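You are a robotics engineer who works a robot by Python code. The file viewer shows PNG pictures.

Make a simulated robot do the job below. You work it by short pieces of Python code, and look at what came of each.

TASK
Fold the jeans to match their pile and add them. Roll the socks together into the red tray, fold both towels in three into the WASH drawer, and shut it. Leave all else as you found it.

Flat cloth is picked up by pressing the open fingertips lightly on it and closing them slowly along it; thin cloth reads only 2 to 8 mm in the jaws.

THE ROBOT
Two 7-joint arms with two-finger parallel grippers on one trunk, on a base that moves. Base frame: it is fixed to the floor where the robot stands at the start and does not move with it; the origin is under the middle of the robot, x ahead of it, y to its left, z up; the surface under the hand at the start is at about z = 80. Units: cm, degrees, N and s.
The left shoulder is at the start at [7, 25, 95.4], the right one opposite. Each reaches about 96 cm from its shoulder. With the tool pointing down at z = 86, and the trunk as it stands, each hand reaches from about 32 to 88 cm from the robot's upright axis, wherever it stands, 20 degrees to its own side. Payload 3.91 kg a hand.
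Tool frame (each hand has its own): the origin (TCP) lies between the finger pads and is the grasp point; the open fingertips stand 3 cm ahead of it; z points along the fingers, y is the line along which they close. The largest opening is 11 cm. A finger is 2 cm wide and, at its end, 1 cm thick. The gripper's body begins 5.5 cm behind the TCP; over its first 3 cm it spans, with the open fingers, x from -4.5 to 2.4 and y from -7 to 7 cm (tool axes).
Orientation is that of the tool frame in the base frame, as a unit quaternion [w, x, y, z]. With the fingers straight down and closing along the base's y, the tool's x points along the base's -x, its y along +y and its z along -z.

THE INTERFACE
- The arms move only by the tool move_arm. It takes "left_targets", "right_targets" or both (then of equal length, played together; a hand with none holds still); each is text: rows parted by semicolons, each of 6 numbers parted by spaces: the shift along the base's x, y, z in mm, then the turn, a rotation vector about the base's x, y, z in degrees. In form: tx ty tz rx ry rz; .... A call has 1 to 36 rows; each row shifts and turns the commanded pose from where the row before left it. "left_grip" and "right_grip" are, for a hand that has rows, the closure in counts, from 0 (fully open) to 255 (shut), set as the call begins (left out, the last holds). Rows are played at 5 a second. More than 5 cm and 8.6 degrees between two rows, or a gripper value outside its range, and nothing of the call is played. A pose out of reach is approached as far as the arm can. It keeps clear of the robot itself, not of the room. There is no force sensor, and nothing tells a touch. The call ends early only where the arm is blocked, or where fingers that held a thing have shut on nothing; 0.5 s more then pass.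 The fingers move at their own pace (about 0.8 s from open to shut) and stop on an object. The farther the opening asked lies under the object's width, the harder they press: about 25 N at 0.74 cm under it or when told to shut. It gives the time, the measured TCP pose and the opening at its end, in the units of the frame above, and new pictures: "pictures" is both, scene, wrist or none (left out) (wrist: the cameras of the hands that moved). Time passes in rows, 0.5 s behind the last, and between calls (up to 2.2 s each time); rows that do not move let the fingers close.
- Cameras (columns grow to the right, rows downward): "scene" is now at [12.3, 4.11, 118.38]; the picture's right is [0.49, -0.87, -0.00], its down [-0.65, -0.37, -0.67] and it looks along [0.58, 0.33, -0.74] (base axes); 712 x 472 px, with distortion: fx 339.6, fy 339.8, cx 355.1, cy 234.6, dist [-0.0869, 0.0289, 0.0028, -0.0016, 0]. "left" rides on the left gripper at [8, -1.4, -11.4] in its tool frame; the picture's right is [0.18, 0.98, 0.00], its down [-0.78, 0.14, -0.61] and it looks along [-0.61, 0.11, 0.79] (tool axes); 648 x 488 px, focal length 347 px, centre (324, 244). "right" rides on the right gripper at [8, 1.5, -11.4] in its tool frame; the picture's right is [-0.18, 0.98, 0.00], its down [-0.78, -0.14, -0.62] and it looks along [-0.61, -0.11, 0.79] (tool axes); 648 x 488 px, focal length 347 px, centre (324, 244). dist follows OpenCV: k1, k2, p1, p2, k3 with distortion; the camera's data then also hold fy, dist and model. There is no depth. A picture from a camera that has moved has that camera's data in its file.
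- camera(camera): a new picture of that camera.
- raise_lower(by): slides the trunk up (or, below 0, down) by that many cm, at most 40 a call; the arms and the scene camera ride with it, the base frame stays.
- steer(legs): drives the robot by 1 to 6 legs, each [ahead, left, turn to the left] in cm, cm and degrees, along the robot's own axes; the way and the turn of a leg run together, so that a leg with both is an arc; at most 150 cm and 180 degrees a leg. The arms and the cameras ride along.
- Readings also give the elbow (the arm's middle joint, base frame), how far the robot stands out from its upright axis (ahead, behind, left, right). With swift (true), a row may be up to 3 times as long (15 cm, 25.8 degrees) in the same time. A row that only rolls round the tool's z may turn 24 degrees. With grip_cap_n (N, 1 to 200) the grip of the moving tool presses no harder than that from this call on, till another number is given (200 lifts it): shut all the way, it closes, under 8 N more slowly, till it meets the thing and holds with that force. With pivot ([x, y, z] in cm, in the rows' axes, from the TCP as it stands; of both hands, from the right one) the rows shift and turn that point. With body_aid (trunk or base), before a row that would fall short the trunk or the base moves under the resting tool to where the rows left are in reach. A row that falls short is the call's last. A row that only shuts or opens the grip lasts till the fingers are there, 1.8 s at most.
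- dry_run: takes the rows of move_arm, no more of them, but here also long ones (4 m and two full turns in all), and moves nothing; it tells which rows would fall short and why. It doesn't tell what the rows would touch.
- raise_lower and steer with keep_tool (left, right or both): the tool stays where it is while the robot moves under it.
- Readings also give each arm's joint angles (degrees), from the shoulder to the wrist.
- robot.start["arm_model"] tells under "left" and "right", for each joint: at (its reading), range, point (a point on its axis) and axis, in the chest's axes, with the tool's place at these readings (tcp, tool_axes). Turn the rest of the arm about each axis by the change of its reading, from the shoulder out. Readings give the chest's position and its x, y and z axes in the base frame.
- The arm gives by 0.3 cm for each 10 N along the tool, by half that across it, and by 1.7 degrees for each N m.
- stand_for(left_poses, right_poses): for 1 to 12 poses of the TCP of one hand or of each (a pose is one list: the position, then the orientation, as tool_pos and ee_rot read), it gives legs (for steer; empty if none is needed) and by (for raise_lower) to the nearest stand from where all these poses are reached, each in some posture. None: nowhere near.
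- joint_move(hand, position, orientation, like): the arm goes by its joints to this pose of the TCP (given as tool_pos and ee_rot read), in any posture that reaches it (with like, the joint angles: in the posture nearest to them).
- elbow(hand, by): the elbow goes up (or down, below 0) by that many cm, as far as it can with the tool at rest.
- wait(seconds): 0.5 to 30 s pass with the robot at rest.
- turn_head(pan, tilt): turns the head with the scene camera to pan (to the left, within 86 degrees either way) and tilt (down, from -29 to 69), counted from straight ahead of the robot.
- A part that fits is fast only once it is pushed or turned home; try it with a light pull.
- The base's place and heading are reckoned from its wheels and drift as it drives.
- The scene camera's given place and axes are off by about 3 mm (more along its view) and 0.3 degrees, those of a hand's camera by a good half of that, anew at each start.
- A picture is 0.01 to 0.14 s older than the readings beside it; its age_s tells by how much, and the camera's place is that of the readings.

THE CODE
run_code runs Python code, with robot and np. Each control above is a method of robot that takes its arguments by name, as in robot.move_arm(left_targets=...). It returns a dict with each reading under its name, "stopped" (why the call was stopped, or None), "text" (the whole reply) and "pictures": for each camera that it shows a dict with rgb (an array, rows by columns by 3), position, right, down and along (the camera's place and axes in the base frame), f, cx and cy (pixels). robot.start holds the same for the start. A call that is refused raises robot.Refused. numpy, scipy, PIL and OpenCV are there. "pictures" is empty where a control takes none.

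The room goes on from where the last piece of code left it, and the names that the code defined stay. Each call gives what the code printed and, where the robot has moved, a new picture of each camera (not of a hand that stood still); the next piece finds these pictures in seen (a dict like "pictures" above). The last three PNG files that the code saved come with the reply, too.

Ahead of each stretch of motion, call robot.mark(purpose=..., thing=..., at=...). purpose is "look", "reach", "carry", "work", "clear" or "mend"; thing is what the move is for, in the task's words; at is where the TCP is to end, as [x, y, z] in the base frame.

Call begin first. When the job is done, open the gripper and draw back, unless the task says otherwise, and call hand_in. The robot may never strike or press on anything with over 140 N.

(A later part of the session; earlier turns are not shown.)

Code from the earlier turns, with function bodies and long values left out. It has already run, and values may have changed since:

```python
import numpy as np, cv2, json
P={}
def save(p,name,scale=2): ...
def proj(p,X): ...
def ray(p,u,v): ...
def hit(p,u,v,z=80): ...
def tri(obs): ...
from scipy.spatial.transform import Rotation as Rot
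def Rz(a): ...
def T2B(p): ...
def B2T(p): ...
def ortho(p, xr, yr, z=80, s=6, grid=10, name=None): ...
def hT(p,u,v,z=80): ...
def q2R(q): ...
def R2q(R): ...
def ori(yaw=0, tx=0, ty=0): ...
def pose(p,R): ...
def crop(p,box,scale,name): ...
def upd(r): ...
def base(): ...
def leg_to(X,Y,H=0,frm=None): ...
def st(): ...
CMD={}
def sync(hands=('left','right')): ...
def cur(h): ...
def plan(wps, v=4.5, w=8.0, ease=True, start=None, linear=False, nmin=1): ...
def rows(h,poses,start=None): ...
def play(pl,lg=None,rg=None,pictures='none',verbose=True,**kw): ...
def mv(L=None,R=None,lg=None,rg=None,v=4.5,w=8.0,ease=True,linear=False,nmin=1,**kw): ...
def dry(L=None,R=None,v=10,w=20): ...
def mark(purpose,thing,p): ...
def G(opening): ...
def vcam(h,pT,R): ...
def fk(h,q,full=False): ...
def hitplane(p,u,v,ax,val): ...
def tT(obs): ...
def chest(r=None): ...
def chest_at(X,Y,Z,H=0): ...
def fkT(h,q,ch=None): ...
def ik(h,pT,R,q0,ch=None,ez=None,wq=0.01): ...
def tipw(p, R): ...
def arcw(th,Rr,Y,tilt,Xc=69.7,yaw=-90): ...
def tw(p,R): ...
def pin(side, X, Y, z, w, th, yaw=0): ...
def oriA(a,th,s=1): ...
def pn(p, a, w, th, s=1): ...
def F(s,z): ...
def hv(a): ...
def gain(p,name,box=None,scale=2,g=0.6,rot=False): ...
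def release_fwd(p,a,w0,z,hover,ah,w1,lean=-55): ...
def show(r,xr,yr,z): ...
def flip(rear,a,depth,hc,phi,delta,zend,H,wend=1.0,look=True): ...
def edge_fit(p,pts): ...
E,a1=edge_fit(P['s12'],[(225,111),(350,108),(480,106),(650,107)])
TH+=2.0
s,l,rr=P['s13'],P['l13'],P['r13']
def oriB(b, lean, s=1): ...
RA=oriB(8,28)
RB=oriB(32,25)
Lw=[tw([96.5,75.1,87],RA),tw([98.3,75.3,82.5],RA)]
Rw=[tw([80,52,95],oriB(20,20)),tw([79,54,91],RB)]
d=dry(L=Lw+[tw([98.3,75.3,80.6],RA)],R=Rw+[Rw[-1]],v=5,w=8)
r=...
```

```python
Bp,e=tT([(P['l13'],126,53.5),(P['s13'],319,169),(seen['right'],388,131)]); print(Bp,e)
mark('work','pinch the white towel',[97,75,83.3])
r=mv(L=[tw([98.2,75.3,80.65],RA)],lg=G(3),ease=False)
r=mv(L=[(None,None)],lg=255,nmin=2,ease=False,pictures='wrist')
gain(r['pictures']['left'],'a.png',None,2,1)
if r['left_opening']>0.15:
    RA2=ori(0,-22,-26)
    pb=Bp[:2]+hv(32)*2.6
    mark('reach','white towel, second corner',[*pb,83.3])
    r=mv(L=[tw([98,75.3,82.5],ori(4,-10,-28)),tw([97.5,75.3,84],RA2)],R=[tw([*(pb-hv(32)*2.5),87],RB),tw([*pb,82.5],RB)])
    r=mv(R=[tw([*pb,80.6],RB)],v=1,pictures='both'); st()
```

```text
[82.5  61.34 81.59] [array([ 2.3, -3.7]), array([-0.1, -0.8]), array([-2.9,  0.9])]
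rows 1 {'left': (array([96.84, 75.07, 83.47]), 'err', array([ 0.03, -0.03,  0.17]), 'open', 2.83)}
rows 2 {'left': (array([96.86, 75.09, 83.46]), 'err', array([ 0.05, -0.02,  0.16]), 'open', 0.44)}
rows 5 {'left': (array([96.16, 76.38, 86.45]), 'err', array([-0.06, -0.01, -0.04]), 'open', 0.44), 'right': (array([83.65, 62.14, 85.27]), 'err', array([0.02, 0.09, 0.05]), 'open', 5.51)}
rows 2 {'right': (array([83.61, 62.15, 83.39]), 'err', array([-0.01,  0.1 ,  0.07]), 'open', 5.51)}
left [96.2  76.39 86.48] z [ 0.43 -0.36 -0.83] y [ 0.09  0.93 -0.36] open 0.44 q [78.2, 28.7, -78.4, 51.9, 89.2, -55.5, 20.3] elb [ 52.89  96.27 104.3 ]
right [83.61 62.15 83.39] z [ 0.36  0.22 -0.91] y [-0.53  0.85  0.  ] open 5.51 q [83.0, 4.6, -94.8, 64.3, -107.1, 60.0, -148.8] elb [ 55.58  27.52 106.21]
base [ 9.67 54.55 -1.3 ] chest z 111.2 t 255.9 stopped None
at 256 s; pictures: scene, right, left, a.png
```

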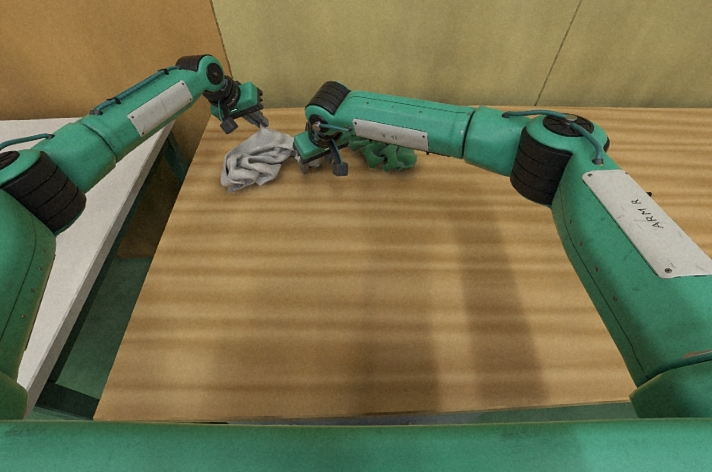

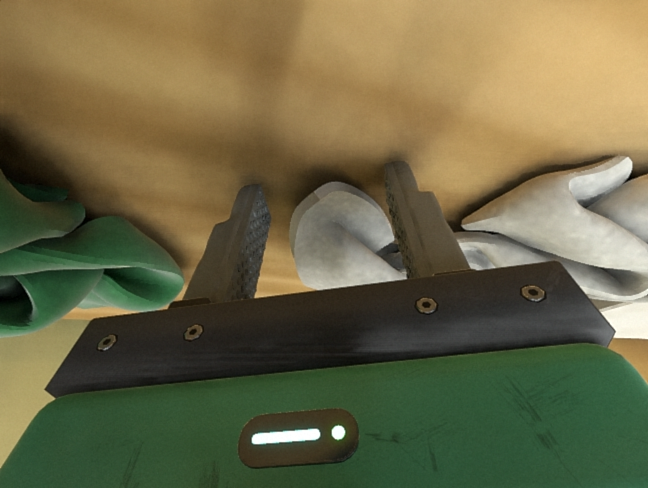

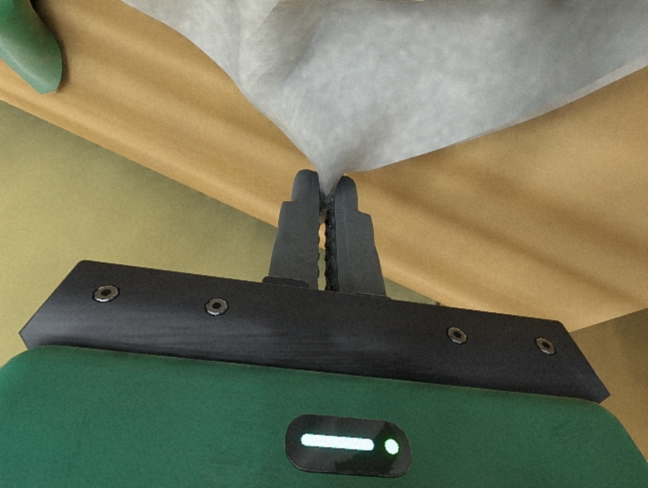

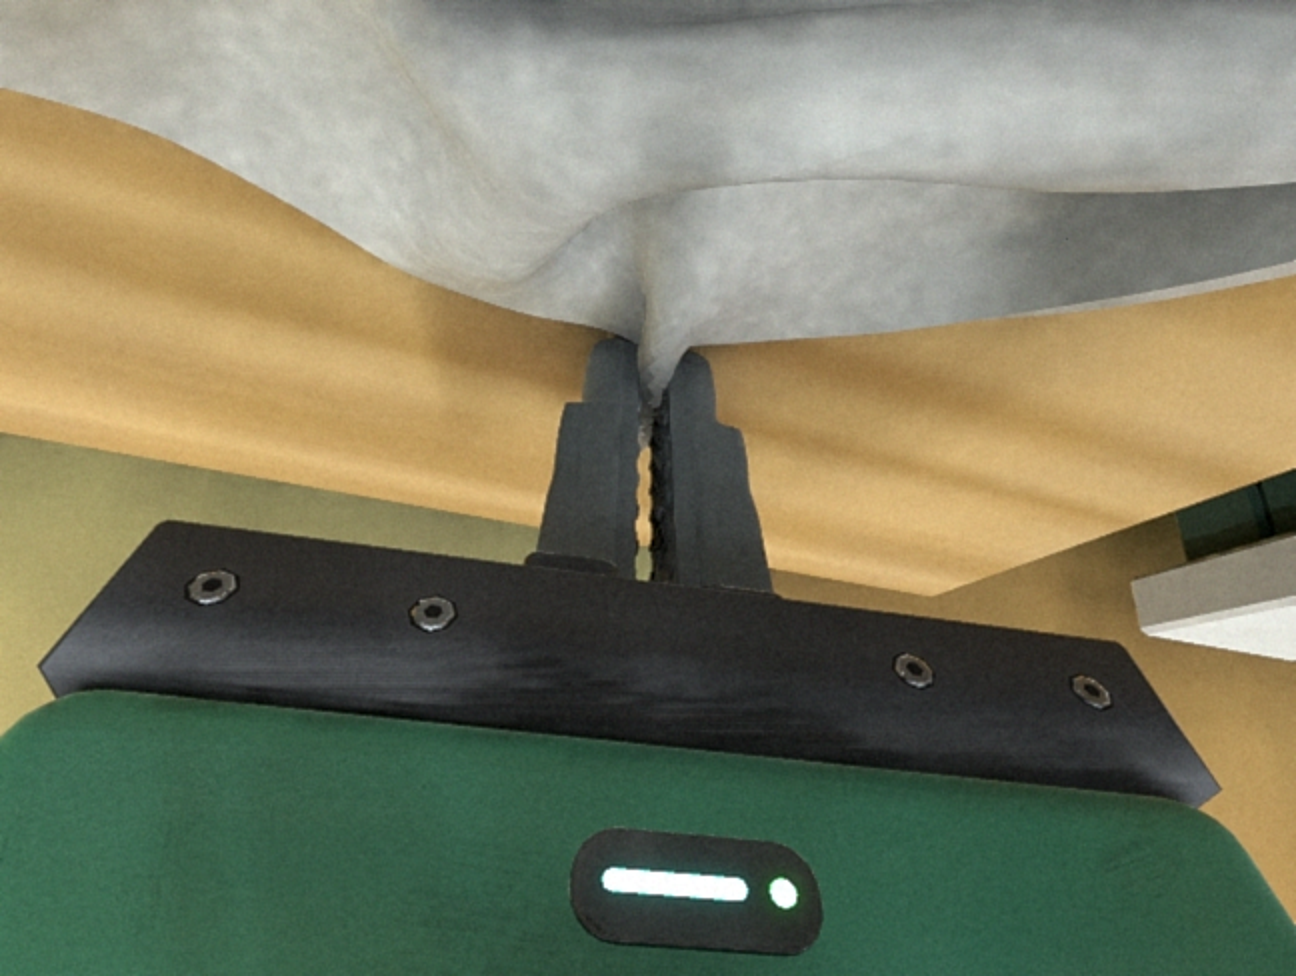

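```python
p=seen['right']; gain(p,'a.png',(230,130,450,320),5,1)
for uv in [(335,181),(317,192),(292,225),(385,215)]:
    print(uv,[hT(p,*uv,z) for z in (80.5,81.5,83)])
c,R=cur('right'); print('tips',c+3*B2T(R.apply([0,0,1])))
print(proj(p,[CMD['right'][0]+R.apply(v) for v in ([1,0,3],[-1,0,3],[0,0,0],[1,2.75,3],[1,-2.75,3])]))
```

```text
(335, 181) [array([84.06, 63.13, 80.5 ]), array([82.89, 62.5 , 81.5 ]), array([81.15, 61.57, 83.  ])]
(317, 192) [array([85.09, 62.64, 80.5 ]), array([83.82, 62.07, 81.5 ]), array([81.92, 61.21, 83.  ])]
(292, 225) [array([88.36, 62.44, 80.5 ]), array([86.76, 61.89, 81.5 ]), array([84.36, 61.06, 83.  ])]
(385, 215) [array([86.  , 67.01, 80.5 ]), array([84.64, 66.  , 81.5 ]), array([82.6 , 64.47, 83.  ])]
tips [84.7  62.72 80.6 ]
[[317.62 170.08]
 [325.47 207.15]
 [321.28 226.17]
 [378.5  159.83]
 [259.08 179.94]]
at 256 s; pictures: a.png
```

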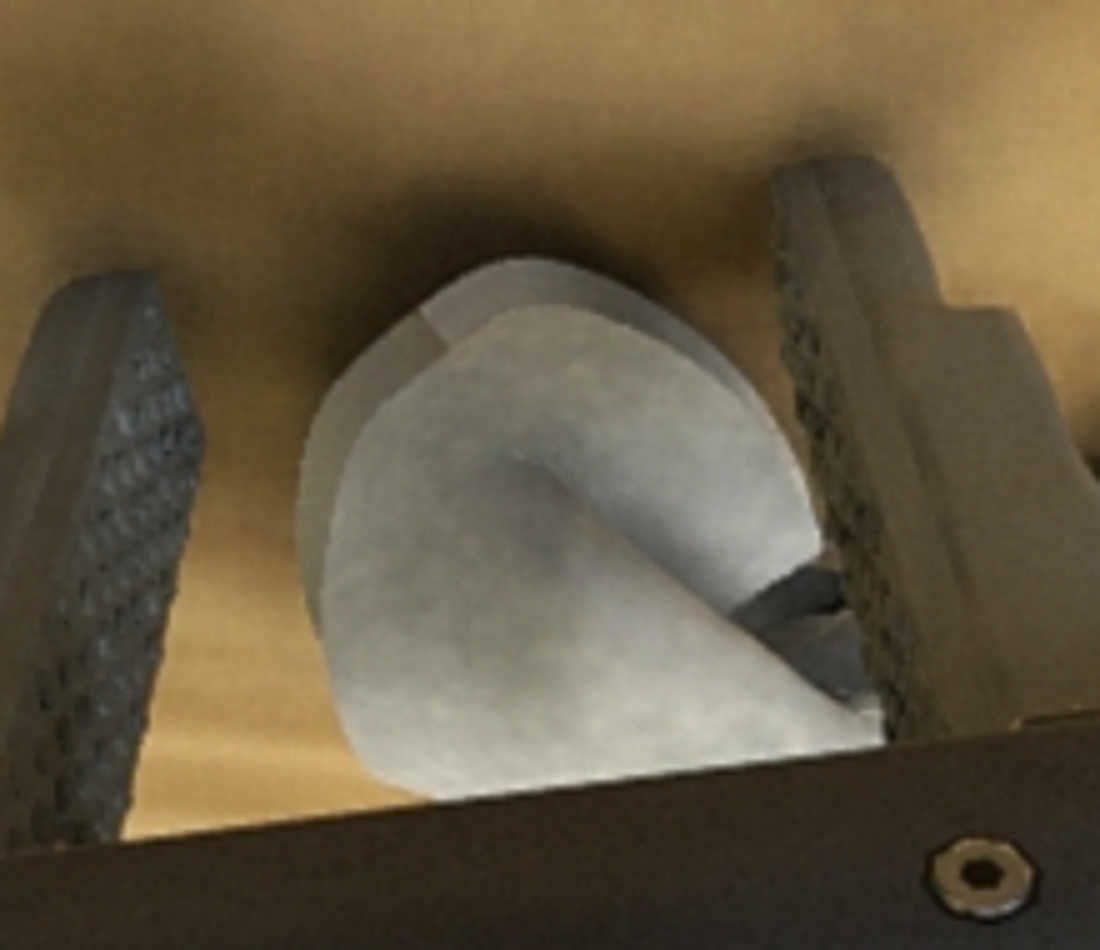

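```python
mark('work','pinch the white towel',[84.3,62.9,83.3])
pb2=pb+hv(32)*0.9+hv(122)*0.4
r=mv(R=[tw([*pb2,80.65],RB)],rg=G(3.2),ease=False)
r=mv(R=[(None,None)],rg=255,nmin=2,ease=False,pictures='wrist')
gain(r['pictures']['right'],'a.png',(200,100,480,320),4,1)
```

```text
rows 1 {'right': (array([84.18, 62.95, 83.41]), 'err', array([-0.  ,  0.09,  0.04]), 'open', 3.21)}
rows 2 {'right': (array([84.17, 62.94, 83.43]), 'err', array([-0.01,  0.08,  0.06]), 'open', 0.43)}
at 258 s; pictures: scene, right, a.png
```

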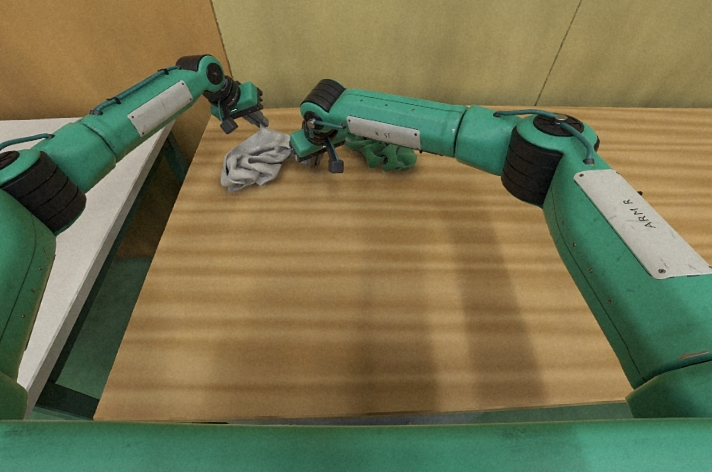

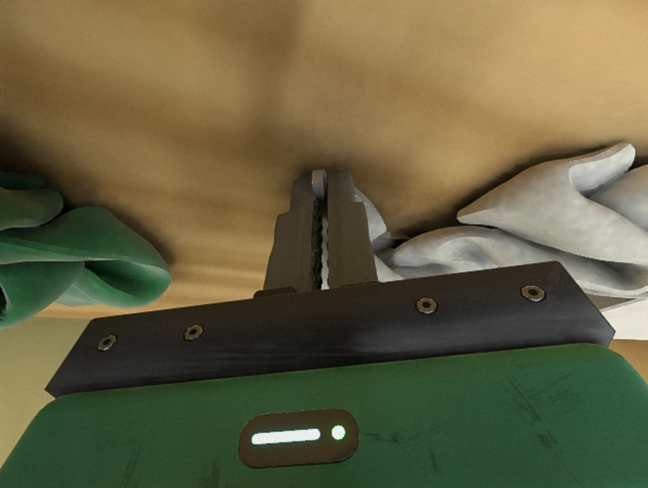

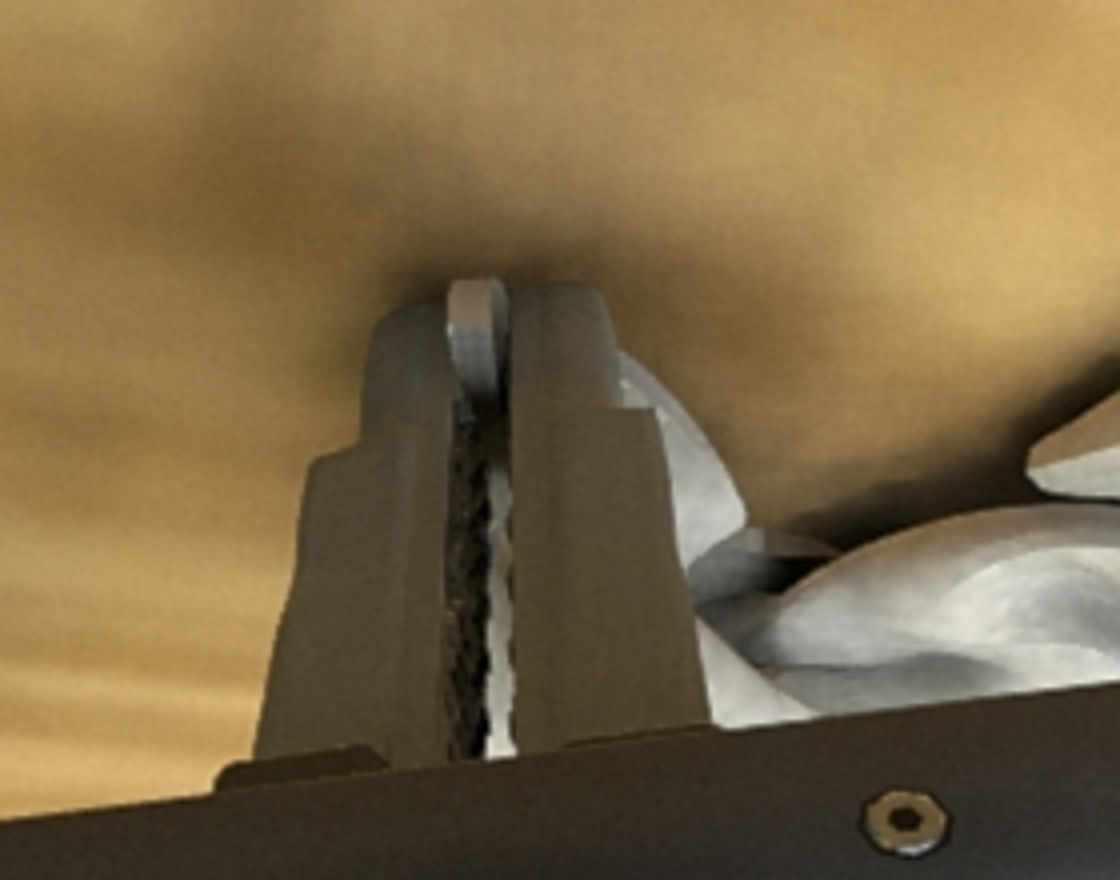

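```python
mark('work','spread the white towel',[68,70,132])
RLh=ori(35,-18,-18); RRh=ori(28,18,-18)
Lw=[tw([94,76,90],ori(8,-22,-25)),tw([82,78,100],ori(22,-20,-22)),tw([70,78,106],RLh)]
Rw=[tw([84,60,87],ori(32,14,-21)),tw([77,55,99],ori(30,17,-20)),tw([70,54.5,106],RRh)]
d=dry(L=Lw,R=Rw,v=5,w=8)
if 'every row' in d['text']:
    r=mv(L=Lw,R=Rw,v=3.5)
    r=upd(robot.raise_lower(by=24)); sync(); st()
    p=robot.camera(camera='scene')['pictures']['scene']; P['s14']=p; crop(p,(130,60,480,400),3,'a.png')
```

```text
dry n= 8 every row is in reach
rows 12 {'left': (array([ 68.94,  78.5 , 108.75]), 'err', array([-0.15, -0.41,  0.04]), 'open', 0.54), 'right': (array([ 68.93,  54.09, 108.84]), 'err', array([-0.16,  0.5 ,  0.13]), 'open', 0.46)}
left [ 69.03  78.53 132.65] z [ 0.31 -0.32 -0.9 ] y [-0.51  0.74 -0.44] open 0.55 q [96.8, 57.9, -75.6, 109.0, 96.4, -81.7, 89.5] elb [ 40.57 112.03 138.4 ]
right [ 68.96  54.08 132.73] z [ 0.3   0.32 -0.9 ] y [-0.5   0.85  0.13] open 0.45 q [101.1, 25.6, -81.5, 100.6, -90.1, 78.2, -133.3] elb [ 51.7   13.34 142.6 ]
base [ 9.67 54.55 -1.3 ] chest z 135.14 t 264.5 stopped None
at 265 s; pictures: scene, right, left, a.png
```

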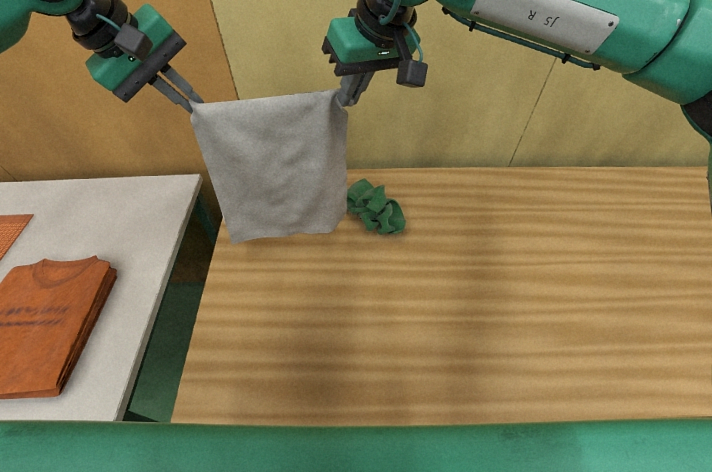

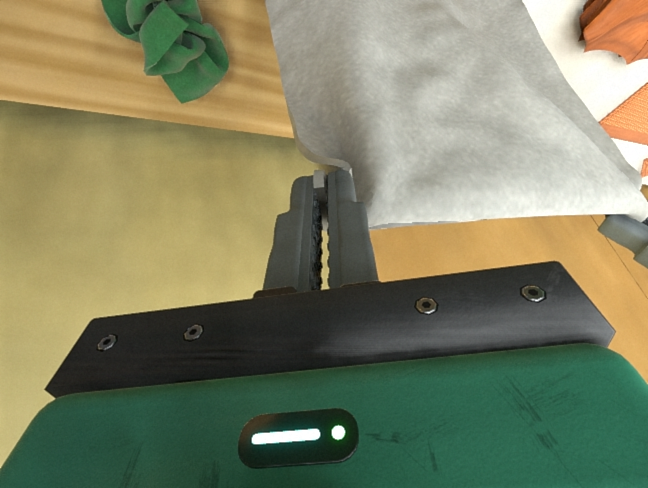

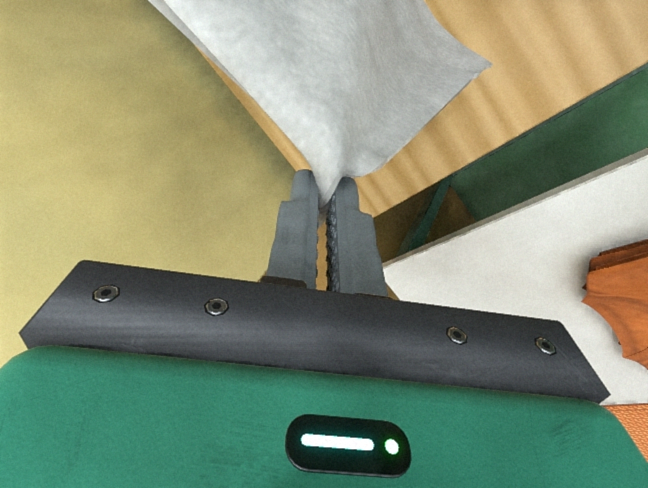

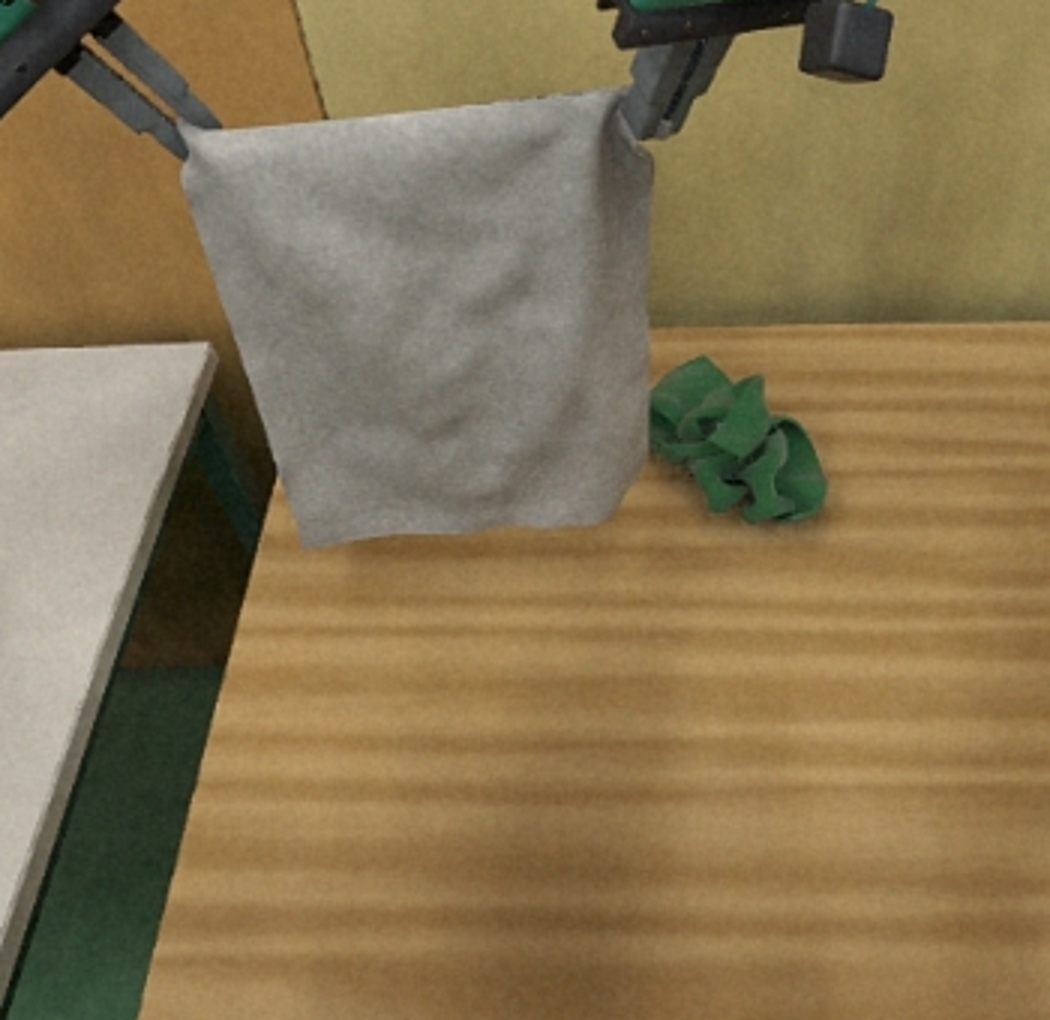

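```python
p=P['s14']
for uv in [(190,101),(191,118),(231,242),(280,238),(330,234),(346,214),(348,112),(339,90),(265,97)]:
    print(uv,hitplane(p,*uv,0,70),hitplane(p,*uv,0,72))
print(tT([(p,231,242),(seen['left'],492,66)]))
for h in('left','right'):
    c,R=cur(h); print(h,c+3*B2T(R.apply([0,0,1])))
```

```text
(190, 101) [ 70.    78.49 130.49] [ 72.    79.5  129.35]
(191, 118) [ 70.    79.41 127.55] [ 72.    80.46 126.28]
(231, 242) [70.   82.27 94.65] [72.   83.43 91.99]
(280, 238) [70.   70.61 95.77] [72.   71.28 93.16]
(330, 234) [70.   59.09 96.87] [72.   59.28 94.31]
(346, 214) [ 70.    55.34 103.62] [ 72.    55.36 101.34]
(348, 112) [ 70.    54.54 127.83] [ 72.    54.54 126.58]
(339, 90) [ 70.    55.82 131.57] [ 72.    55.87 130.47]
(265, 97) [ 70.    66.97 130.7 ] [ 72.    67.49 129.57]
(array([66.25, 80.08, 99.64]), [array([ 0., -0.]), array([0., 0.])])
left [ 69.95  77.57 129.96]
right [ 69.86  55.03 130.03]
at 265 s; pictures: none, as the robot has not moved
```

```python
mark('work','lay the white towel flat',[74,69,85.5])
r=upd(robot.steer(legs=[leg_to(3.5,63,0)])); sync(); st()
Yc=69; hw=10.95
def two(X,z,ty,Yc=None,hw_=None,tx=18):
    Yc_=globals()['Yc'] if Yc is None else Yc; h=hw if hw_ is None else hw_
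    return tw([X,Yc_+h,z],ori(35,-tx,ty)),tw([X,Yc_-h,z],ori(28,tx,ty))
pts=[(50,121,-18),(41,114,-18),(47,106,-14),(57,97,-8),(67,88.5,-3),(74,82.3,0)]
W=[two(*a) for a in pts]
d=dry(L=[a[0] for a in W],R=[a[1] for a in W],v=5,w=8)
if 'every row' in d['text']:
    r=mv(L=[a[0] for a in W[:2]],R=[a[1] for a in W[:2]],v=2.8)
    r=mv(L=[a[0] for a in W[2:]],R=[a[1] for a in W[2:]],v=2.8,pictures='both'); st()
    ortho(r['pictures']['scene'],(28,95),(35,98),z=80.4,s=14,grid=5,name='a.png')
```

```text
left [ 62.17  88.5  132.74] z [ 0.32 -0.31 -0.9 ] y [-0.53  0.73 -0.44] open 0.54 q [96.8, 57.8, -75.5, 109.0, 96.4, -81.8, 89.5] elb [ 32.95 121.17 138.4 ]
right [ 62.75  64.09 132.78] z [ 0.29  0.32 -0.9 ] y [-0.53  0.84  0.13] open 0.45 q [101.2, 25.6, -81.5, 100.6, -90.1, 78.3, -133.2] elb [ 46.58  22.83 142.6 ]
base [ 3.36 63.18  0.3 ] chest z 135.13 t 266.6 stopped None
dry n= 16 left hand would fall short: row 6 (row 6: joint 4 at its end (1 is at the shoulder); short by 4.5 cm and 0.0 degrees; another posture of the arm reaches the last pose; with body_aid the robot looks for a place from which the rows are in reach)
right hand would fall short: row 6, 16 (row 6: joint 4 at its end (1 is at the shoulder); short by 0.7 cm and 0.0 degrees; another posture of the arm reaches the last pose; with body_aid the robot looks for a place from which the rows are in reach)
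at 267 s; pictures: scene, right, left
```

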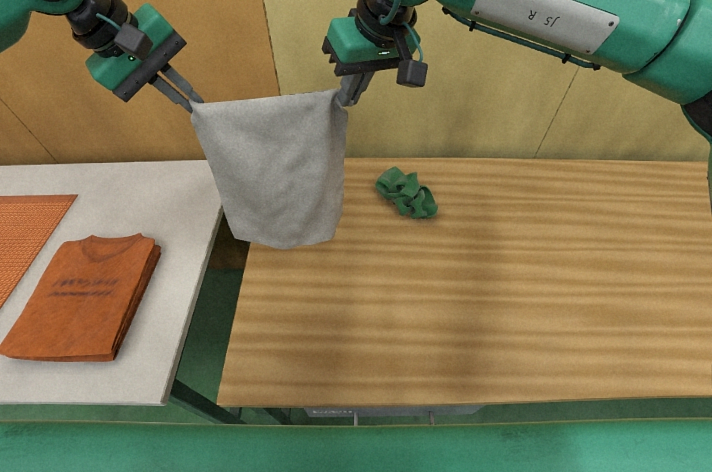

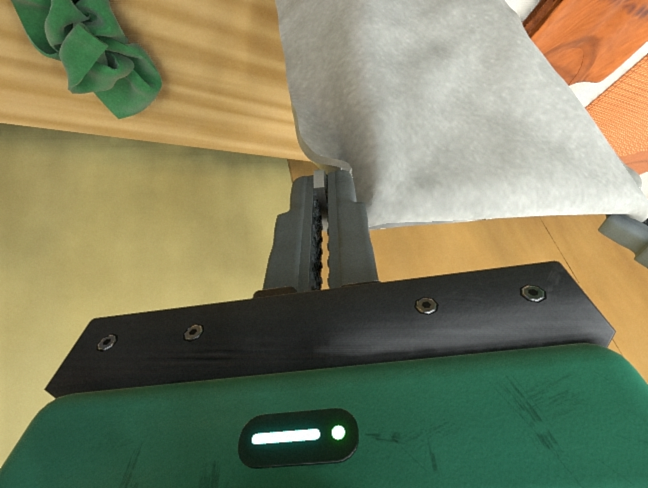

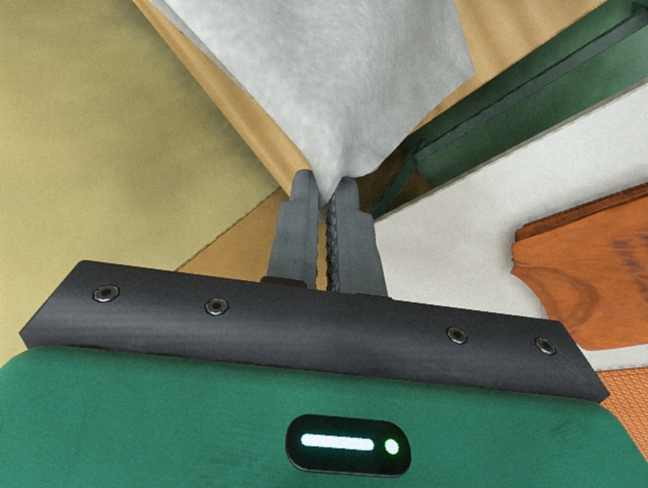

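```python
Yc=66
pts=[(52,122,-12),(42.5,114,-4),(48,106,-6),(57.5,97,-8),(67.5,88.5,-9),(74.5,82.3,-10)]
W=[two(*a) for a in pts]
d=dry(L=[a[0] for a in W],R=[a[1] for a in W],v=5,w=8)
if 'every row' in d['text']:
    r=mv(L=[a[0] for a in W[:2]],R=[a[1] for a in W[:2]],v=2.5)
    r=mv(L=[a[0] for a in W[2:]],R=[a[1] for a in W[2:]],v=2.8,pictures='both'); st()
    ortho(r['pictures']['scene'],(28,95),(35,98),z=80.4,s=14,grid=5,name='a.png')
```

```text
dry n= 16 every row is in reach
rows 14 {'left': (array([ 42.14,  77.81, 116.93]), 'err', array([-0.16, -0.07,  0.08]), 'open', 0.45), 'right': (array([ 42.11,  54.07, 116.93]), 'err', array([-0.18, -0.05,  0.08]), 'open', 0.42)}
rows 18 {'left': (array([73.84, 77.47, 85.27]), 'err', array([-0.15, -0.4 ,  0.16]), 'open', 0.46), 'right': (array([73.8 , 54.26, 85.2 ]), 'err', array([-0.19,  0.13,  0.09]), 'open', 0.43)}
left [73.84 77.47 85.27] z [ 0.17 -0.32 -0.93] y [-0.55  0.76 -0.36] open 0.46 q [62.4, 25.8, -90.9, 62.4, 83.4, -48.1, 69.7] elb [ 42.96 103.95 118.1 ]
right [73.8  54.26 85.2 ] z [ 0.16  0.31 -0.94] y [-0.49  0.85  0.2 ] open 0.43 q [64.1, 20.7, -94.4, 60.6, -96.9, 47.2, -168.9] elb [ 44.67  26.04 118.4 ]
base [ 3.38 63.16  0.3 ] chest z 135.14 t 276.4 stopped None
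at 276 s; pictures: scene, right, left, a.png
```

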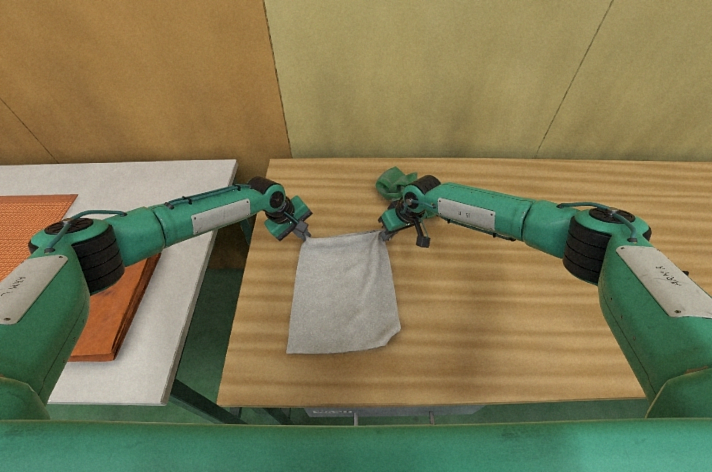

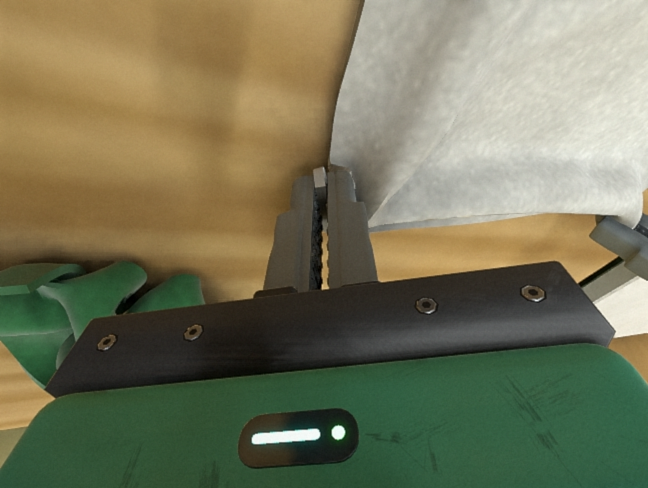

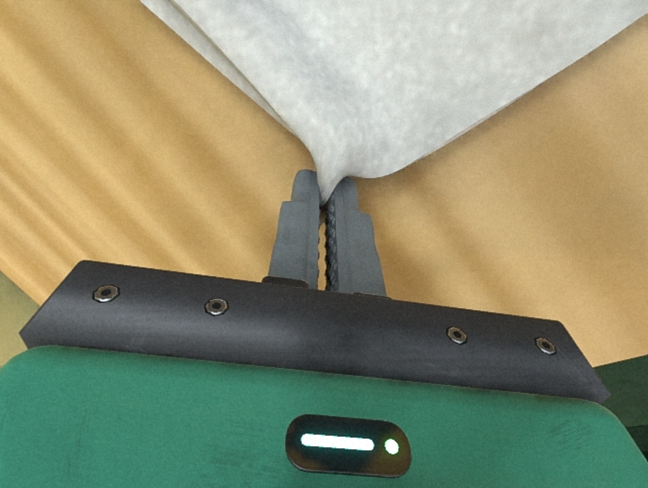

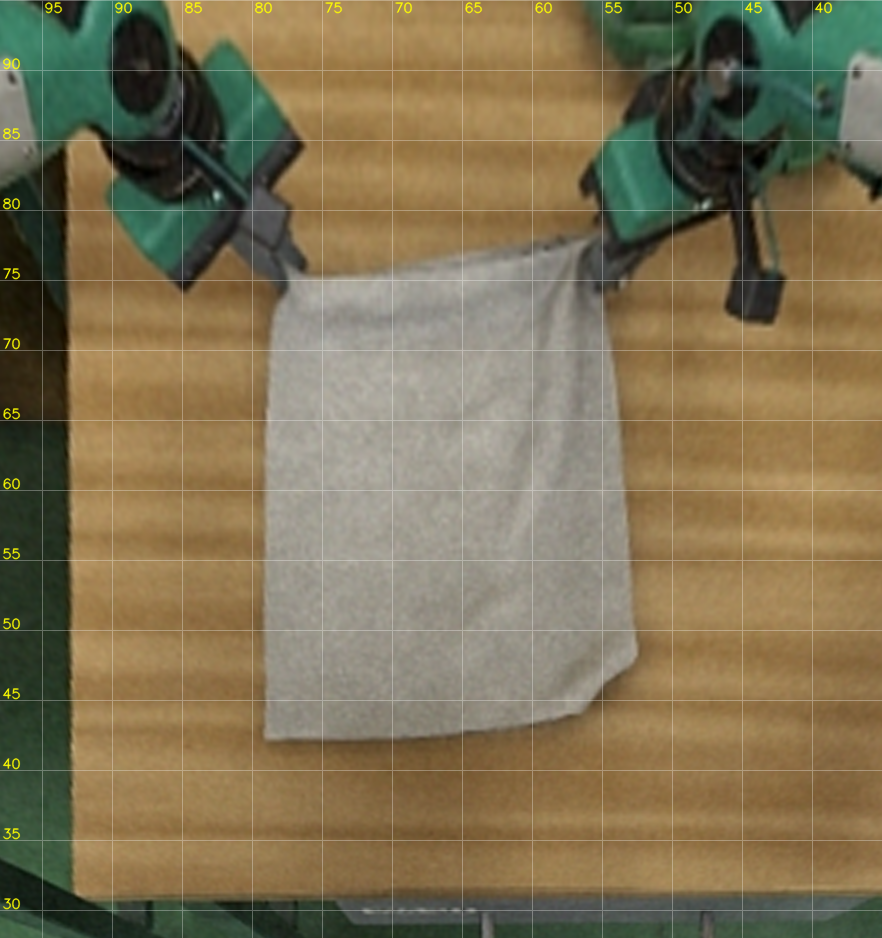

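```python
mark('work','fold the white towel in three',[56,66,85.5])
hw=10.75
pts=[(72.3,86.8,-12,42,24),(66,89.3,-17,55,20),(60.3,87,-22,68,17),(57.2,82.7,-27,75,15)]
Lw=[tw([x-0.3,Yc+hw,z],ori(yl,-18,ty)) for x,z,ty,yl,yr in pts];Rw=[tw([x+0.6,Yc-hw,z],ori(yr,18,ty)) for x,z,ty,yl,yr in pts]
d=dry(L=Lw,R=Rw,v=5,w=8)
if 'every row' in d['text']:
    r=mv(L=Lw,R=Rw,v=2.5,pictures='both'); st()
    ortho(r['pictures']['scene'],(35,80),(42,90),z=80.8,s=18,grid=5,name='a.png')
```

```text
dry n= 6 every row is in reach
rows 11 {'left': (array([55.45, 77.39, 85.47]), 'err', array([-0.11, -0.25,  0.24]), 'open', 0.43), 'right': (array([56.29, 54.35, 85.35]), 'err', array([-0.17, -0.01,  0.12]), 'open', 0.39)}
left [55.45 77.39 85.47] z [ 0.44 -0.3  -0.84] y [-0.84  0.18 -0.51] open 0.43 q [44.9, 44.1, -86.9, 105.8, 26.4, -46.9, 154.2] elb [ 31.7  114.71 113.9 ]
right [56.29 54.35 85.35] z [ 0.44  0.3  -0.84] y [-0.3   0.94  0.18] open 0.39 q [53.1, 37.1, -96.8, 103.0, -155.4, 47.9, -105.6] elb [ 36.78  15.77 115.1 ]
base [ 3.38 63.16  0.3 ] chest z 135.13 t 279.1 stopped None
at 279 s; pictures: scene, right, left, a.png
```

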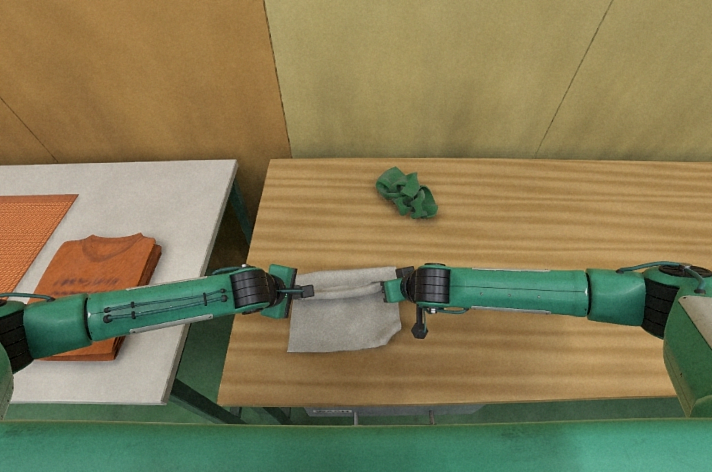

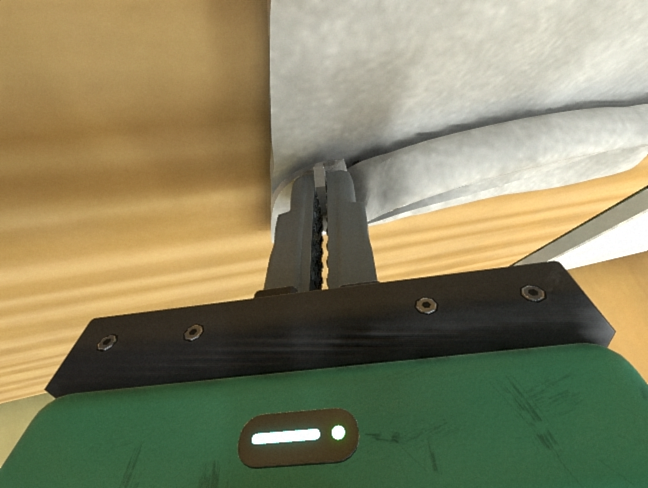

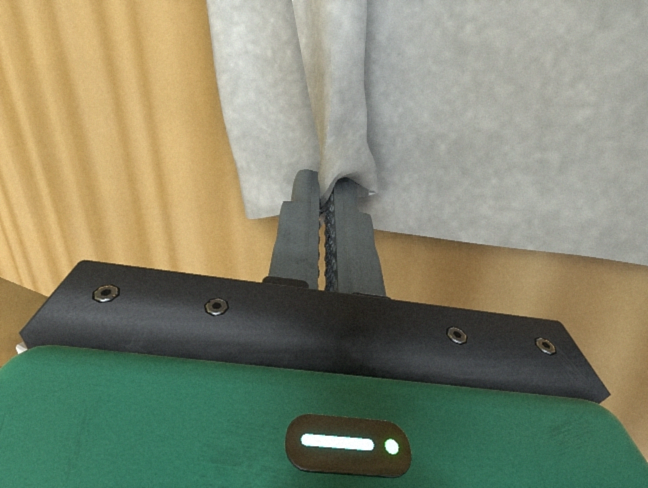

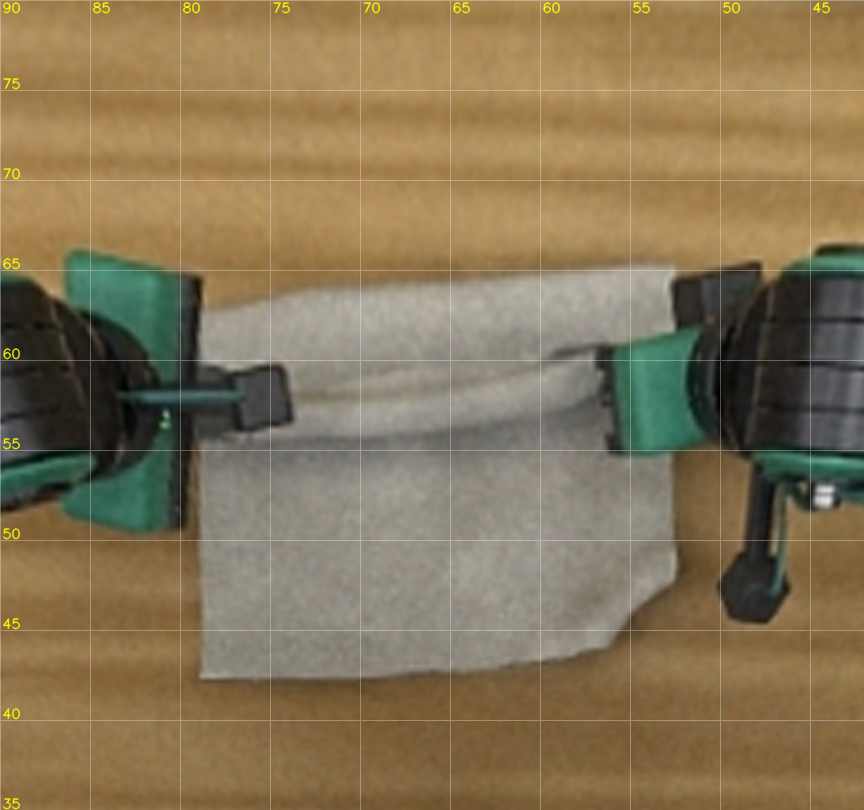

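```python
mark('mend','white towel, first fold',[58.5,66,85.5])
pts=[(62,86,-25,72,15),(69.5,85.8,-20,68,15),(65.5,86.3,-25,72,13),(62,85,-28,75,12),(59.8,82.8,-30,75,12)]
Lw=[tw([x-0.3,Yc+hw,z],ori(yl,-18,ty)) for x,z,ty,yl,yr in pts];Rw=[tw([x+0.7,Yc-hw,z],ori(yr,18,ty)) for x,z,ty,yl,yr in pts]
d=dry(L=Lw,R=Rw,v=5,w=8)
if 'every row' in d['text']:
    r=mv(L=Lw[:2],R=Rw[:2],v=2.5)
    r=mv(L=Lw[2:],R=Rw[2:],v=2.0,pictures='both'); st()
    ortho(r['pictures']['scene'],(35,80),(42,90),z=80.8,s=18,grid=5,name='a.png')
```

```text
dry n= 6 every row is in reach
rows 7 {'left': (array([68.12, 77.35, 88.71]), 'err', array([-0.07, -0.31,  0.23]), 'open', 0.44), 'right': (array([69.06, 54.34, 88.62]), 'err', array([-0.13, -0.01,  0.14]), 'open', 0.39)}
rows 7 {'left': (array([57.89, 77.31, 85.51]), 'err', array([-0.13, -0.33,  0.25]), 'open', 0.43), 'right': (array([58.92, 54.32, 85.37]), 'err', array([-0.11, -0.04,  0.11]), 'open', 0.39)}
left [57.89 77.31 85.51] z [ 0.49 -0.3  -0.82] y [-0.82  0.17 -0.55] open 0.43 q [44.1, 42.7, -84.7, 102.8, 24.6, -45.5, 152.9] elb [ 31.91 113.94 113.3 ]
right [58.92 54.32 85.37] z [ 0.49  0.3  -0.82] y [-0.26  0.95  0.19] open 0.39 q [53.3, 36.0, -96.2, 99.7, -157.6, 45.8, -102.4] elb [ 37.23  16.39 115.1 ]
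base [ 3.38 63.16  0.3 ] chest z 135.24 t 282.8 stopped None
at 283 s; pictures: scene, right, left, a.png
```

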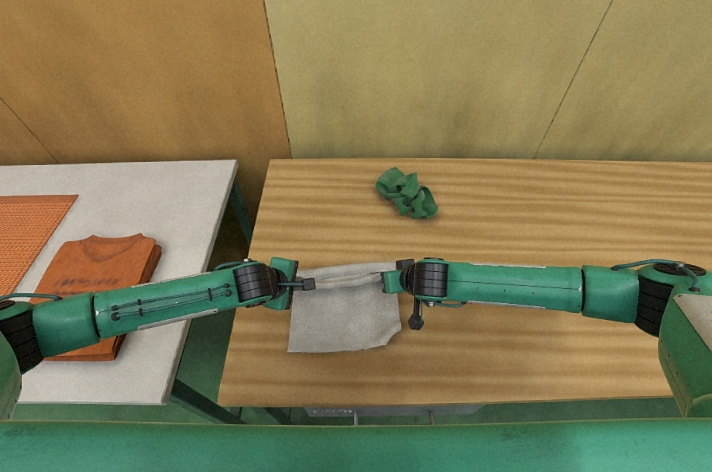

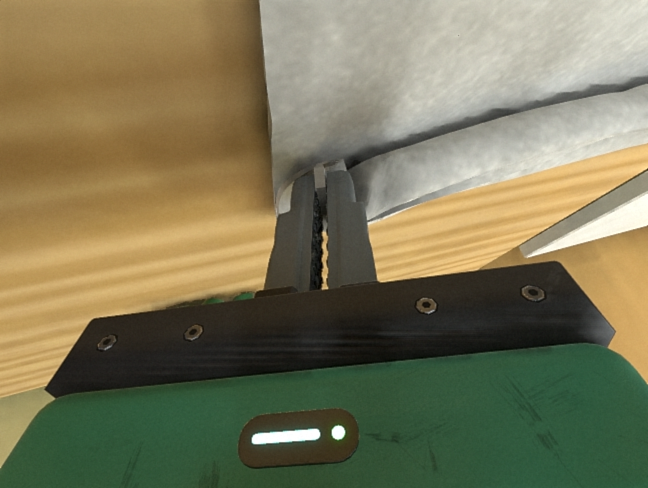

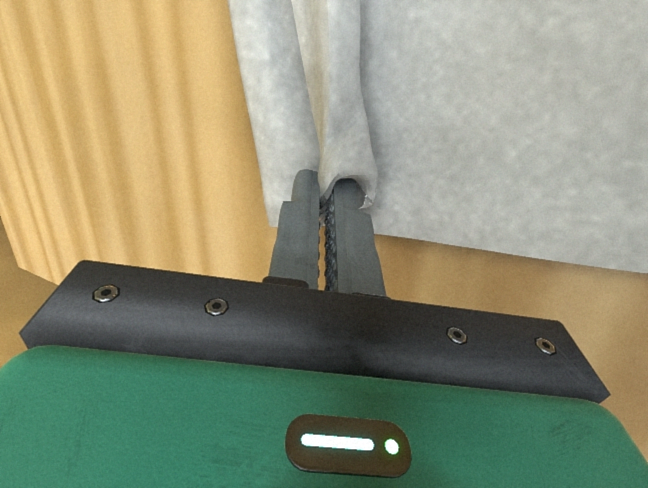

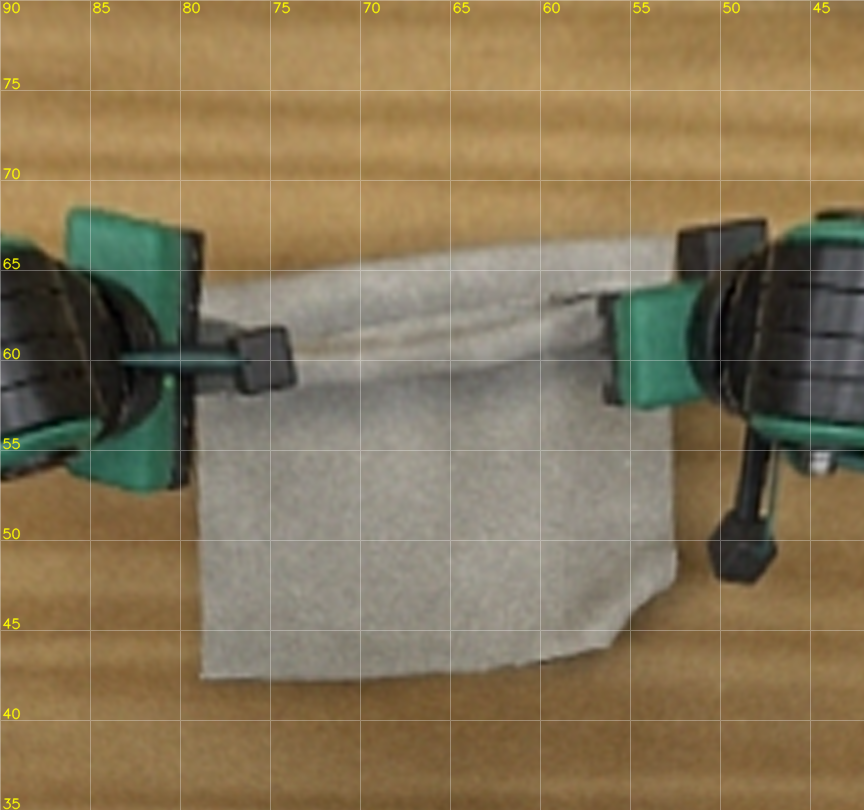

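```python
mark('work','fold the white towel in three',[55.5,66,85])
r=mv(L=[tw([56.3,Yc+hw,82.5],ori(75,-18,-32))],R=[tw([57.6,Yc-hw,82.5],ori(10,18,-31))],v=1.5)
mark('clear','white towel',[50,66,93])
r=mv(L=[tw([55.5,Yc+hw+.7,83],None or ori(75,-18,-32))],R=[tw([56.8,Yc-hw-.7,83],ori(10,18,-31))],lg=G(2.6),rg=G(2.6),nmin=2,ease=False)
r=mv(L=[tw([53.5,Yc+hw+3,85.5],ori(73,-18,-28)),tw([50,Yc+hw+5,92],ori(70,-10,-8))],R=[tw([54.5,Yc-hw-3,85.5],ori(8,18,-26)),tw([50,Yc-hw-6,92],ori(-20,10,-8))],pictures='both'); st()
ortho(r['pictures']['scene'],(35,80),(42,90),z=80.8,s=18,grid=5,name='a.png');
```

```text
rows 4 {'left': (array([54.65, 77.36, 85.09]), 'err', array([-0.09, -0.27,  0.19]), 'open', 0.43), 'right': (array([56.04, 54.38, 85.07]), 'err', array([-0.04,  0.01,  0.14]), 'open', 0.39)}
rows 2 {'left': (array([53.85, 78.31, 85.4 ]), 'err', array([-0.09, -0.01, -0.  ]), 'open', 2.63), 'right': (array([55.23, 53.62, 85.36]), 'err', array([-0.05, -0.05, -0.07]), 'open', 2.59)}
rows 7 {'left': (array([49.5 , 82.22, 94.96]), 'err', array([-0.09, -0.05,  0.03]), 'open', 2.63), 'right': (array([49.47, 48.79, 94.88]), 'err', array([-0.12,  0.06, -0.05]), 'open', 2.59)}
left [49.5  82.22 94.96] z [ 0.13 -0.18 -0.98] y [-0.92  0.33 -0.19] open 2.63 q [51.1, 52.1, -80.1, 119.6, 55.6, -70.8, 137.7] elb [ 30.83 118.71 119.12]
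right [49.47 48.79 94.88] z [ 0.14  0.17 -0.98] y [0.33 0.92 0.21] open 2.59 q [58.3, 46.3, -89.1, 118.8, -125.6, 70.0, -83.9] elb [ 35.23  10.79 119.98]
base [ 3.38 63.16  0.3 ] chest z 135.19 t 287.5 stopped None
at 287 s; pictures: scene, right, left, a.png
```

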